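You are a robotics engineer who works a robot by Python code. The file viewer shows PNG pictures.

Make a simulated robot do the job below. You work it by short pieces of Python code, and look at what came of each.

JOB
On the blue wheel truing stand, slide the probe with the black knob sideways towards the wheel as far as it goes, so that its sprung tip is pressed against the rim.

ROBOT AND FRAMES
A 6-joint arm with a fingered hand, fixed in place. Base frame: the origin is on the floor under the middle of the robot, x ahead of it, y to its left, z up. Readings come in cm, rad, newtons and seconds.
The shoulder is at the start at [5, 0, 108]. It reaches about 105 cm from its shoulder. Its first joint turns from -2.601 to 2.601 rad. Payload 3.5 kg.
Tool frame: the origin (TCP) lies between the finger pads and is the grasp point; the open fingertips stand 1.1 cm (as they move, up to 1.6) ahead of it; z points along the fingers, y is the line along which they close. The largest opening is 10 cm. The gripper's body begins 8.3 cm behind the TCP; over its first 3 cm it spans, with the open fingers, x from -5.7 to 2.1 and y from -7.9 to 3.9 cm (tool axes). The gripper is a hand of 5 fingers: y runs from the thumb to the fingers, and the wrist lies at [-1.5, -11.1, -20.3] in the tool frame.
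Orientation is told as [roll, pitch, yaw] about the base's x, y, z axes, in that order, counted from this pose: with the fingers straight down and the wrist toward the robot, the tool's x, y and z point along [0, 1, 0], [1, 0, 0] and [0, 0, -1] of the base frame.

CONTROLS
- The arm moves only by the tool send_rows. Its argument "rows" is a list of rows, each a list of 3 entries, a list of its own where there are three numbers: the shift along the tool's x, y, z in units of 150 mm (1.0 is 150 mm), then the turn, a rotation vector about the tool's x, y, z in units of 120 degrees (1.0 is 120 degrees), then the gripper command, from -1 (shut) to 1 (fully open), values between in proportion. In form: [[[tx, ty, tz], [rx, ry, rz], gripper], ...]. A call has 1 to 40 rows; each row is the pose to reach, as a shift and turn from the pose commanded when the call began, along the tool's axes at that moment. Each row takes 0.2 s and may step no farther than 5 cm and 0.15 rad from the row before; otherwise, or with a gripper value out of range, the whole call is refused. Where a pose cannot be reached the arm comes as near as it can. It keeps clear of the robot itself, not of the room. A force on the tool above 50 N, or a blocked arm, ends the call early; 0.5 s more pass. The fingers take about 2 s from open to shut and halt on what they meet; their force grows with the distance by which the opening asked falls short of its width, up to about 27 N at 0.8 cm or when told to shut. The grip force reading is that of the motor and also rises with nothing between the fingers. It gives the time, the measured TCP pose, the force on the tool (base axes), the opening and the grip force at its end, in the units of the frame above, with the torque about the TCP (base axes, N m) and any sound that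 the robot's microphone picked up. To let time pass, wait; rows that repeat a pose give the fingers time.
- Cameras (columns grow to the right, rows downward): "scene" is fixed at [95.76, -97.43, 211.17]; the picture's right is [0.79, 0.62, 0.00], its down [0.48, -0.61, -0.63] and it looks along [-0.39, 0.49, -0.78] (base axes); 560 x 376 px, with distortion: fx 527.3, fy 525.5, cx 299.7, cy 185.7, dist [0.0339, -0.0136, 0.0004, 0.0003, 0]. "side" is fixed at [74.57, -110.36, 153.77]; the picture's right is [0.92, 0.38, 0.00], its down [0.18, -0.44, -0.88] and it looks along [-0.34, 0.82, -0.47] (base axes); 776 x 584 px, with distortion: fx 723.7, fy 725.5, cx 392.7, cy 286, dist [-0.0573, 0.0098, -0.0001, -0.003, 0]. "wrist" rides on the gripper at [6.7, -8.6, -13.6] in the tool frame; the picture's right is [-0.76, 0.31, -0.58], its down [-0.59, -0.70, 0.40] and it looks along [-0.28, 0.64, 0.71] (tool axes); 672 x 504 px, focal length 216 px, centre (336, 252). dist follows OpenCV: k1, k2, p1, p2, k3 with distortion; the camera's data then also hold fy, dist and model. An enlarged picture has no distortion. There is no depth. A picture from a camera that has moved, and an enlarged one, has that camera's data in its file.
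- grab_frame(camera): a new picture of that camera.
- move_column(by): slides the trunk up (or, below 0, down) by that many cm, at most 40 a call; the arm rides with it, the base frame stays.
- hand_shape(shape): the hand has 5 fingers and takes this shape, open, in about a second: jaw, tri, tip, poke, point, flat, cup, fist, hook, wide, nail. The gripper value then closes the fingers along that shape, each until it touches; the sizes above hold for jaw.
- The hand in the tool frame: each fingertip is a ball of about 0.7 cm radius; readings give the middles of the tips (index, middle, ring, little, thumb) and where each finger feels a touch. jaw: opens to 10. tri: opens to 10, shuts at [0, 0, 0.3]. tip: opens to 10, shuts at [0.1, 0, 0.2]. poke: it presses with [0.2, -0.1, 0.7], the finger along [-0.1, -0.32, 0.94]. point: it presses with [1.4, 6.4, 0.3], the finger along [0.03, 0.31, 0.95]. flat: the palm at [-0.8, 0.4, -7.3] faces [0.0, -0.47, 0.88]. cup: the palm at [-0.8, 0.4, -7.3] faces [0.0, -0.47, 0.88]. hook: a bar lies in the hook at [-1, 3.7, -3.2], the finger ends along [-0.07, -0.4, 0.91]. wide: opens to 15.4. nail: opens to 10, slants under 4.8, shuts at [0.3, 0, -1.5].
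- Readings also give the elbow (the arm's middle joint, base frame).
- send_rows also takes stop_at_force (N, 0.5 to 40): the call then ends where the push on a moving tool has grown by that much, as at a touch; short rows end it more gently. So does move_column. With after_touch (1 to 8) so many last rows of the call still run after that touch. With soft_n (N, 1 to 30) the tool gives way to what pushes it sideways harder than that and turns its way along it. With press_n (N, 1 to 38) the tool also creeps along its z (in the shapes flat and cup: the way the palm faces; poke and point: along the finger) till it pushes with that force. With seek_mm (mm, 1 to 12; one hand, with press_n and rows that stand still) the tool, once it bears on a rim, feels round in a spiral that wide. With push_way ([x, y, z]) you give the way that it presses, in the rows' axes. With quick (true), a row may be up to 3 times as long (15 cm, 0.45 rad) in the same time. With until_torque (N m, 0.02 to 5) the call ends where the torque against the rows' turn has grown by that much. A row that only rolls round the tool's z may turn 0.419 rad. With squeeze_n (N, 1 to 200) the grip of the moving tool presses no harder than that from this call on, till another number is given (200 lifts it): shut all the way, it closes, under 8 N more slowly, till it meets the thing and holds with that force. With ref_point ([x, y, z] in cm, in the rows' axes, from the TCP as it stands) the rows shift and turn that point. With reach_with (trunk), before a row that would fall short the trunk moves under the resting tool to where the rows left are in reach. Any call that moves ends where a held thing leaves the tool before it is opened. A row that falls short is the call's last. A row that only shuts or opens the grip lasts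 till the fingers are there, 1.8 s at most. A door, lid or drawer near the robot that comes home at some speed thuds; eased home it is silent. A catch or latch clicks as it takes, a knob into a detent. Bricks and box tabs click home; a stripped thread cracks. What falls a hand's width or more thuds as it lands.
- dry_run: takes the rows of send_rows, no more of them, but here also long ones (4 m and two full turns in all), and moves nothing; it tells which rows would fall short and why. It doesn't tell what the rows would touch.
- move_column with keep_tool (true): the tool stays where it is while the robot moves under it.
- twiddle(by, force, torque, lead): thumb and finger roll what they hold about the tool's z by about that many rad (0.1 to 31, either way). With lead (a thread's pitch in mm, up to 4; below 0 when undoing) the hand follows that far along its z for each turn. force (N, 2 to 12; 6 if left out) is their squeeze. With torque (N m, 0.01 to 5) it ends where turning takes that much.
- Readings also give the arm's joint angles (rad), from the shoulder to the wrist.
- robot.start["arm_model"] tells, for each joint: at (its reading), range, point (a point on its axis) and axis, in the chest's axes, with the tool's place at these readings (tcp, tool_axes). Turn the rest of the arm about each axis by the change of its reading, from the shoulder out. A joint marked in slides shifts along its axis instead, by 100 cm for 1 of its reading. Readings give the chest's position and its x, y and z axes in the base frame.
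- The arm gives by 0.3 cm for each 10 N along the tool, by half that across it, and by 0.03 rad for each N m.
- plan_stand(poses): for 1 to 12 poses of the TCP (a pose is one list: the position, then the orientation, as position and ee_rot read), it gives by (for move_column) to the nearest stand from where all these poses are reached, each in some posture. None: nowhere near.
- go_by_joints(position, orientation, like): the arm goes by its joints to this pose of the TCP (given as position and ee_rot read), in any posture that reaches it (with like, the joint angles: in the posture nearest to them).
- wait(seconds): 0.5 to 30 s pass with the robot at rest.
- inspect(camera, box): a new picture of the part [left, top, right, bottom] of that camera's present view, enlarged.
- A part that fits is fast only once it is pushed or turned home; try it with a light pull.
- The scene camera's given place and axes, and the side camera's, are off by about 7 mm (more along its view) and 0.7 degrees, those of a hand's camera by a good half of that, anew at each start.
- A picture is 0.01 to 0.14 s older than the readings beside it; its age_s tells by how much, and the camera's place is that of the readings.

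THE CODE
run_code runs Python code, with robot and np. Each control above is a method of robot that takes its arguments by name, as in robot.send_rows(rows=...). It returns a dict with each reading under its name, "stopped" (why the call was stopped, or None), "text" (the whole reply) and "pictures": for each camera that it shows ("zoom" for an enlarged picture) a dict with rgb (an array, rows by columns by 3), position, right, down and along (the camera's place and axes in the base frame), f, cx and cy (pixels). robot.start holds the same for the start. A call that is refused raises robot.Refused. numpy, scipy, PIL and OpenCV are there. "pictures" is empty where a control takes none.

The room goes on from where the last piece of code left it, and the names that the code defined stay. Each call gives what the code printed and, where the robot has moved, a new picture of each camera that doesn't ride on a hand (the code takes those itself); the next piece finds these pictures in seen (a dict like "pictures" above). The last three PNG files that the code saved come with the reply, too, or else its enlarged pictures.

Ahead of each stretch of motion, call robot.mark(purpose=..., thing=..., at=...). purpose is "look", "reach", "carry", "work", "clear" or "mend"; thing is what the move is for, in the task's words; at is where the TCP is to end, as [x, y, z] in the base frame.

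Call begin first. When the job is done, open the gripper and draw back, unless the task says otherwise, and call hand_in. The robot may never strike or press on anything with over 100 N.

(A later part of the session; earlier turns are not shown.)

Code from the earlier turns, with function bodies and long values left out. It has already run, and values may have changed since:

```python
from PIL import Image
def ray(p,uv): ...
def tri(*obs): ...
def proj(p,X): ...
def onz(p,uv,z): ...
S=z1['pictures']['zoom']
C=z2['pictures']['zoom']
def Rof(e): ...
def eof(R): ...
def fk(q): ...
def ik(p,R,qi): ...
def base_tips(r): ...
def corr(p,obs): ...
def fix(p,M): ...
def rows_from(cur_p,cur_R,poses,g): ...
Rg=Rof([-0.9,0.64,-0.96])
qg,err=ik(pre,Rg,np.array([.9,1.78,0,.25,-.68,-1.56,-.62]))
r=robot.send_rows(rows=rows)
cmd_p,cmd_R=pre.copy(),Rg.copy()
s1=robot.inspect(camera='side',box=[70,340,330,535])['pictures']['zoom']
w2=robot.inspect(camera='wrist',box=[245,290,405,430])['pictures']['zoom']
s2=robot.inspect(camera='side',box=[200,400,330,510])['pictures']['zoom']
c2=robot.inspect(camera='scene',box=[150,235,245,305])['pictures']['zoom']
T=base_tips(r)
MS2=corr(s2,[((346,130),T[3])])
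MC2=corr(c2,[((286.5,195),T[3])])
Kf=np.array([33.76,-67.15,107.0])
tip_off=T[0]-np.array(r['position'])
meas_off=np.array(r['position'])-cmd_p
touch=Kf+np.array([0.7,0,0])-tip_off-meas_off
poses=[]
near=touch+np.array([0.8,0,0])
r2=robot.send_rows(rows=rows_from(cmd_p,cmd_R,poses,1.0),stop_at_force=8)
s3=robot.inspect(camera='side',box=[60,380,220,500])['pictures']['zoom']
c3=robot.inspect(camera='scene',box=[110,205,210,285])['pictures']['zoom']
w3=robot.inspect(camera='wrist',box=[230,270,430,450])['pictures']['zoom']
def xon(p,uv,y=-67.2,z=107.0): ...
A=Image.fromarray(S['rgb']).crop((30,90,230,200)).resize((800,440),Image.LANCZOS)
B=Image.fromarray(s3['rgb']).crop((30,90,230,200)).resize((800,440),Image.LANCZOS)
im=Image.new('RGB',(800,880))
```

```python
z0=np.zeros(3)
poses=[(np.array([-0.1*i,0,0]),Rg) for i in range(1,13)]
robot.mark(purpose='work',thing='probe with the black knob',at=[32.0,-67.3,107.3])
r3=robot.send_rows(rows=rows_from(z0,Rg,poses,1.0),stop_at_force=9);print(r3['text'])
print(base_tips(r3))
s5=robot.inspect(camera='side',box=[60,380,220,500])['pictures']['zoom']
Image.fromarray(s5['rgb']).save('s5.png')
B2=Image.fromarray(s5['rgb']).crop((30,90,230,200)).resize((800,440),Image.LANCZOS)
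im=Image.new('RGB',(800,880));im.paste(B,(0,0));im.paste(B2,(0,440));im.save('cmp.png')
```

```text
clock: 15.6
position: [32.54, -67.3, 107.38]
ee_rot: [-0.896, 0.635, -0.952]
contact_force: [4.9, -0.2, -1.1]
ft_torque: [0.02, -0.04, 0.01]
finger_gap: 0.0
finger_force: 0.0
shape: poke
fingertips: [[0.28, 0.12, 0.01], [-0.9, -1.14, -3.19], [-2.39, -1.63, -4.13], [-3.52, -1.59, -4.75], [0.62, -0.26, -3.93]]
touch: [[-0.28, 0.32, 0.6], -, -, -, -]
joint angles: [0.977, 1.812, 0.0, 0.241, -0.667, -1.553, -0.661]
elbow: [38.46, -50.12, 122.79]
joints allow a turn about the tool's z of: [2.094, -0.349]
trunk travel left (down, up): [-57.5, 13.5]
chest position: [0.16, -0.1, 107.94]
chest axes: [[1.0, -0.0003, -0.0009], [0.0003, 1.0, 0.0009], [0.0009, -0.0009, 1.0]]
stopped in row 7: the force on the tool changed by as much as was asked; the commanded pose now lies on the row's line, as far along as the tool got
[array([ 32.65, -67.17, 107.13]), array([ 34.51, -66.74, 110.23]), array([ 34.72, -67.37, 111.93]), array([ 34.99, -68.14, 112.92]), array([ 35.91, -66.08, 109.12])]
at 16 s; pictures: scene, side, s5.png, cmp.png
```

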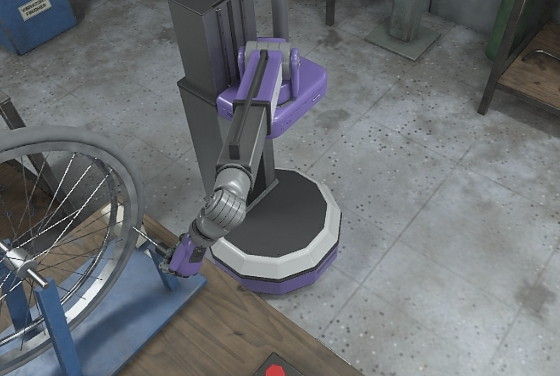

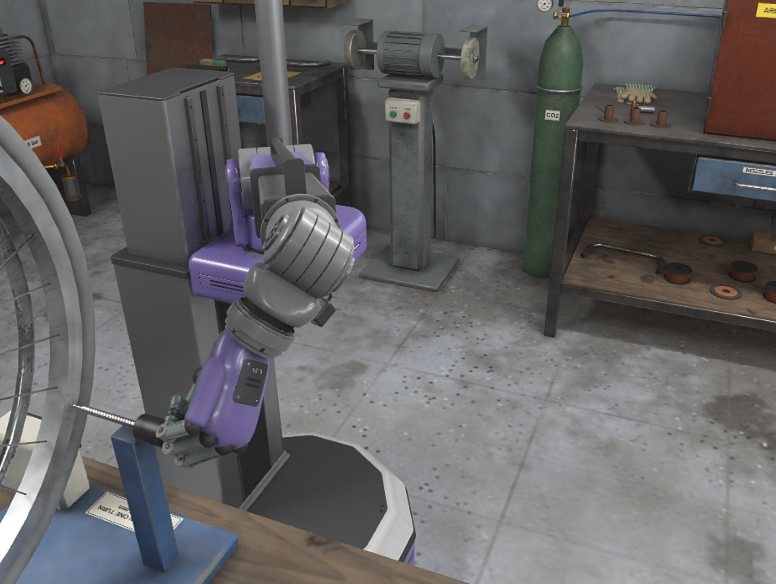

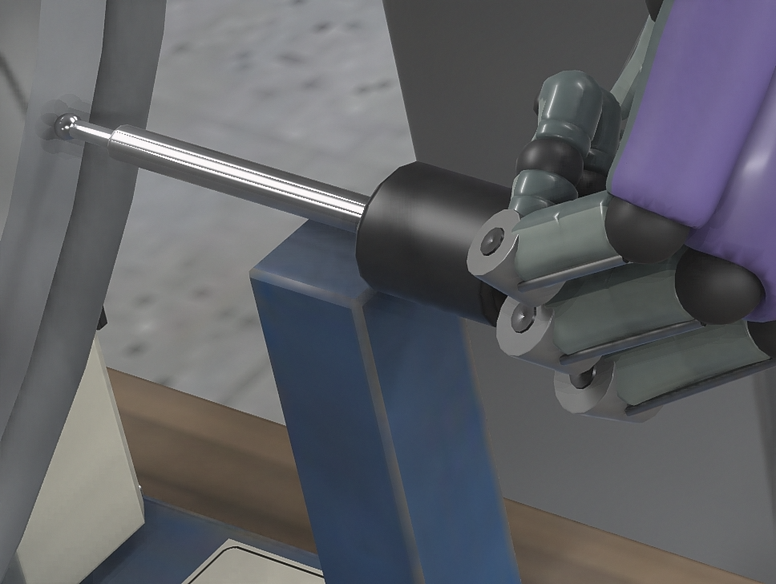

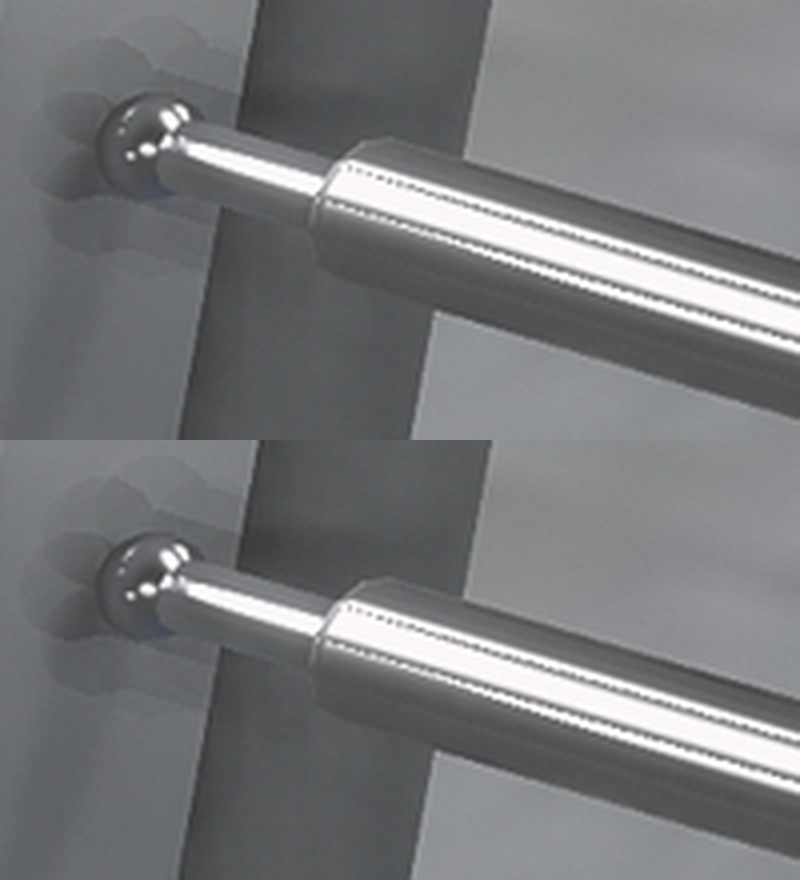

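```python
poses=[];N=8
for i in range(1,N+1):
    u=i/N;s=0.5-0.5*np.cos(np.pi*u)
    poses.append((np.array([13*s,5*s*s,4*s*s]),Rg))
end=np.array(r3['position'])+poses[-1][0]
print(ik(end,Rg,qg))
robot.mark(purpose='clear',thing='probe with the black knob',at=end.round(1).tolist())
r4=robot.send_rows(rows=rows_from(z0,Rg,poses,1.0));print(r4['text'])
r5=robot.hand_shape(shape='jaw');print(r5['text'])
s6=robot.inspect(camera='side',box=[60,380,220,500])['pictures']['zoom']
c6=robot.inspect(camera='scene',box=[110,205,210,285])['pictures']['zoom']
Image.fromarray(s6['rgb']).save('s6.png');Image.fromarray(c6['rgb']).save('c6.png')
B3=Image.fromarray(s6['rgb']).crop((30,90,230,200)).resize((800,440),Image.LANCZOS)
im=Image.new('RGB',(800,880));im.paste(B2,(0,0));im.paste(B3,(0,440));im.save('cmp.png')
```

```text
(array([ 0.79,  1.84,  0.  ,  0.3 , -0.71, -1.7 , -0.54]), np.float64(1.6830151700103277e-11))
clock: 17.5
position: [45.36, -62.21, 111.24]
ee_rot: [-0.9, 0.635, -0.954]
contact_force: [0.3, 0.5, -0.2]
ft_torque: [0.02, -0.03, -0.04]
finger_gap: 0.0
finger_force: 0.0
shape: poke
fingertips: [[0.28, 0.12, 0.01], [-0.9, -1.14, -3.19], [-2.39, -1.63, -4.13], [-3.52, -1.59, -4.75], [0.62, -0.26, -3.93]]
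joint angles: [0.794, 1.848, 0.0, 0.291, -0.71, -1.695, -0.546]
elbow: [50.18, -46.12, 126.31]
joints allow a turn about the tool's z of: [1.92, -0.349]
trunk travel left (down, up): [-57.5, 13.5]
chest position: [0.14, -0.08, 107.94]
chest axes: [[1.0, 0.0, -0.0006], [0.0, 1.0, 0.0006], [0.0006, -0.0006, 1.0]]
clock: 18.4
position: [45.35, -62.23, 111.21]
ee_rot: [-0.9, 0.635, -0.954]
contact_force: [0.1, -0.5, 0.2]
ft_torque: [-0.02, 0.01, -0.02]
finger_gap: 9.63
finger_force: 0.0
shape: jaw
fingertips: [[0.65, 5.37, 0.03], [-1.08, 4.92, 0.54], [-2.84, 5.16, 0.19], [-4.47, 4.45, -1.65], [0.01, -5.67, 0.28]]
joint angles: [0.794, 1.848, 0.0, 0.291, -0.709, -1.695, -0.546]
elbow: [50.18, -46.12, 126.31]
trunk travel left (down, up): [-57.5, 13.5]
chest position: [0.14, -0.08, 107.94]
chest axes: [[1.0, 0.0, -0.0006], [0.0, 1.0, 0.0007], [0.0006, -0.0007, 1.0]]
at 18 s; pictures: scene, side, s6.png, c6.png, cmp.png
```

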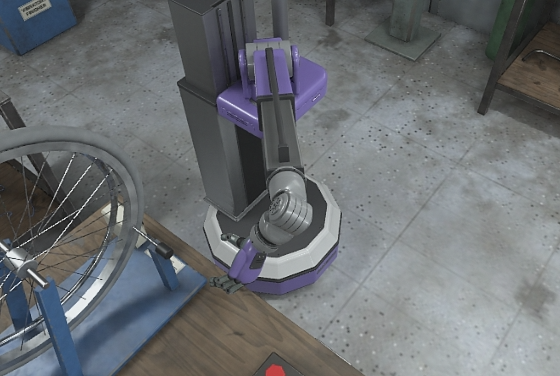

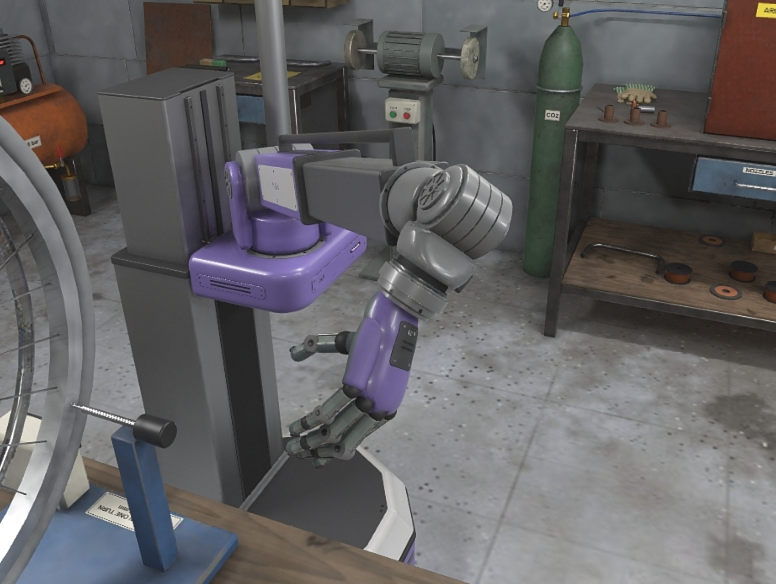

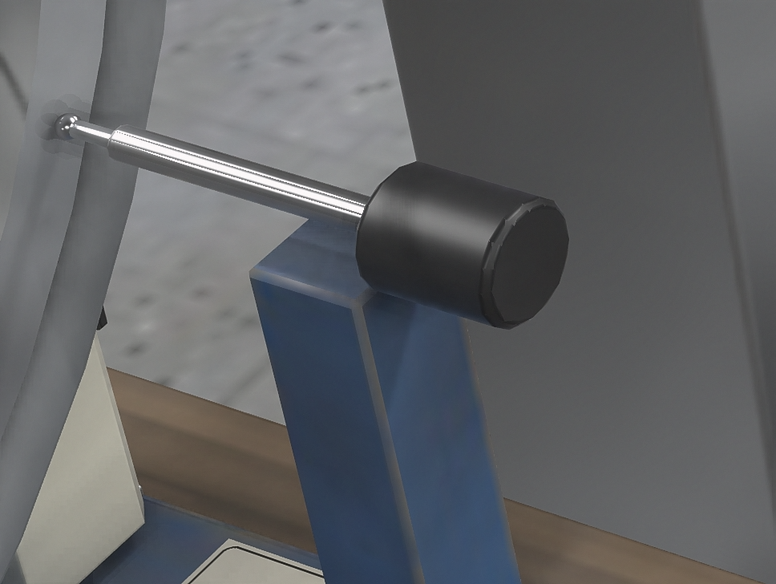

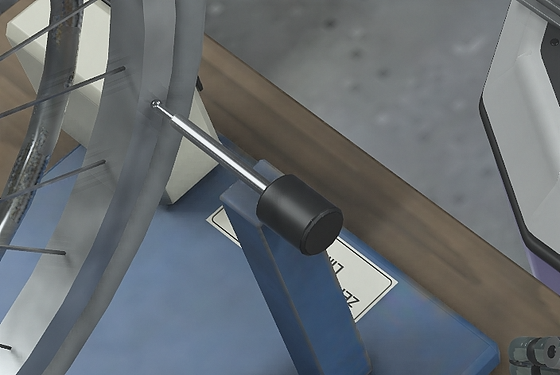

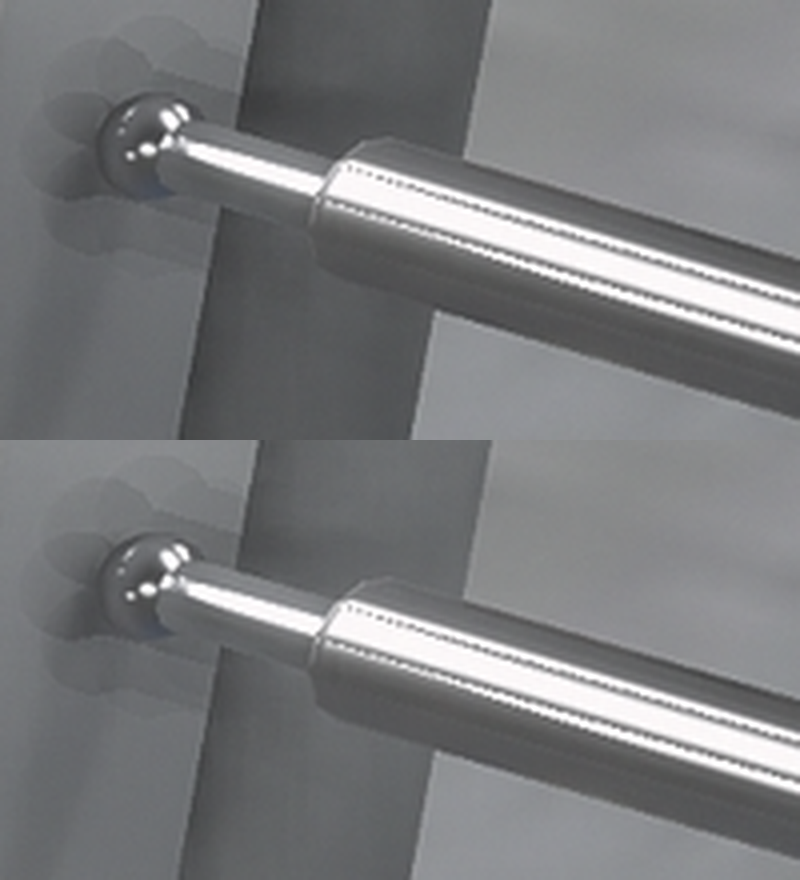

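Request:
hand_in()

```text
Handed in.
```

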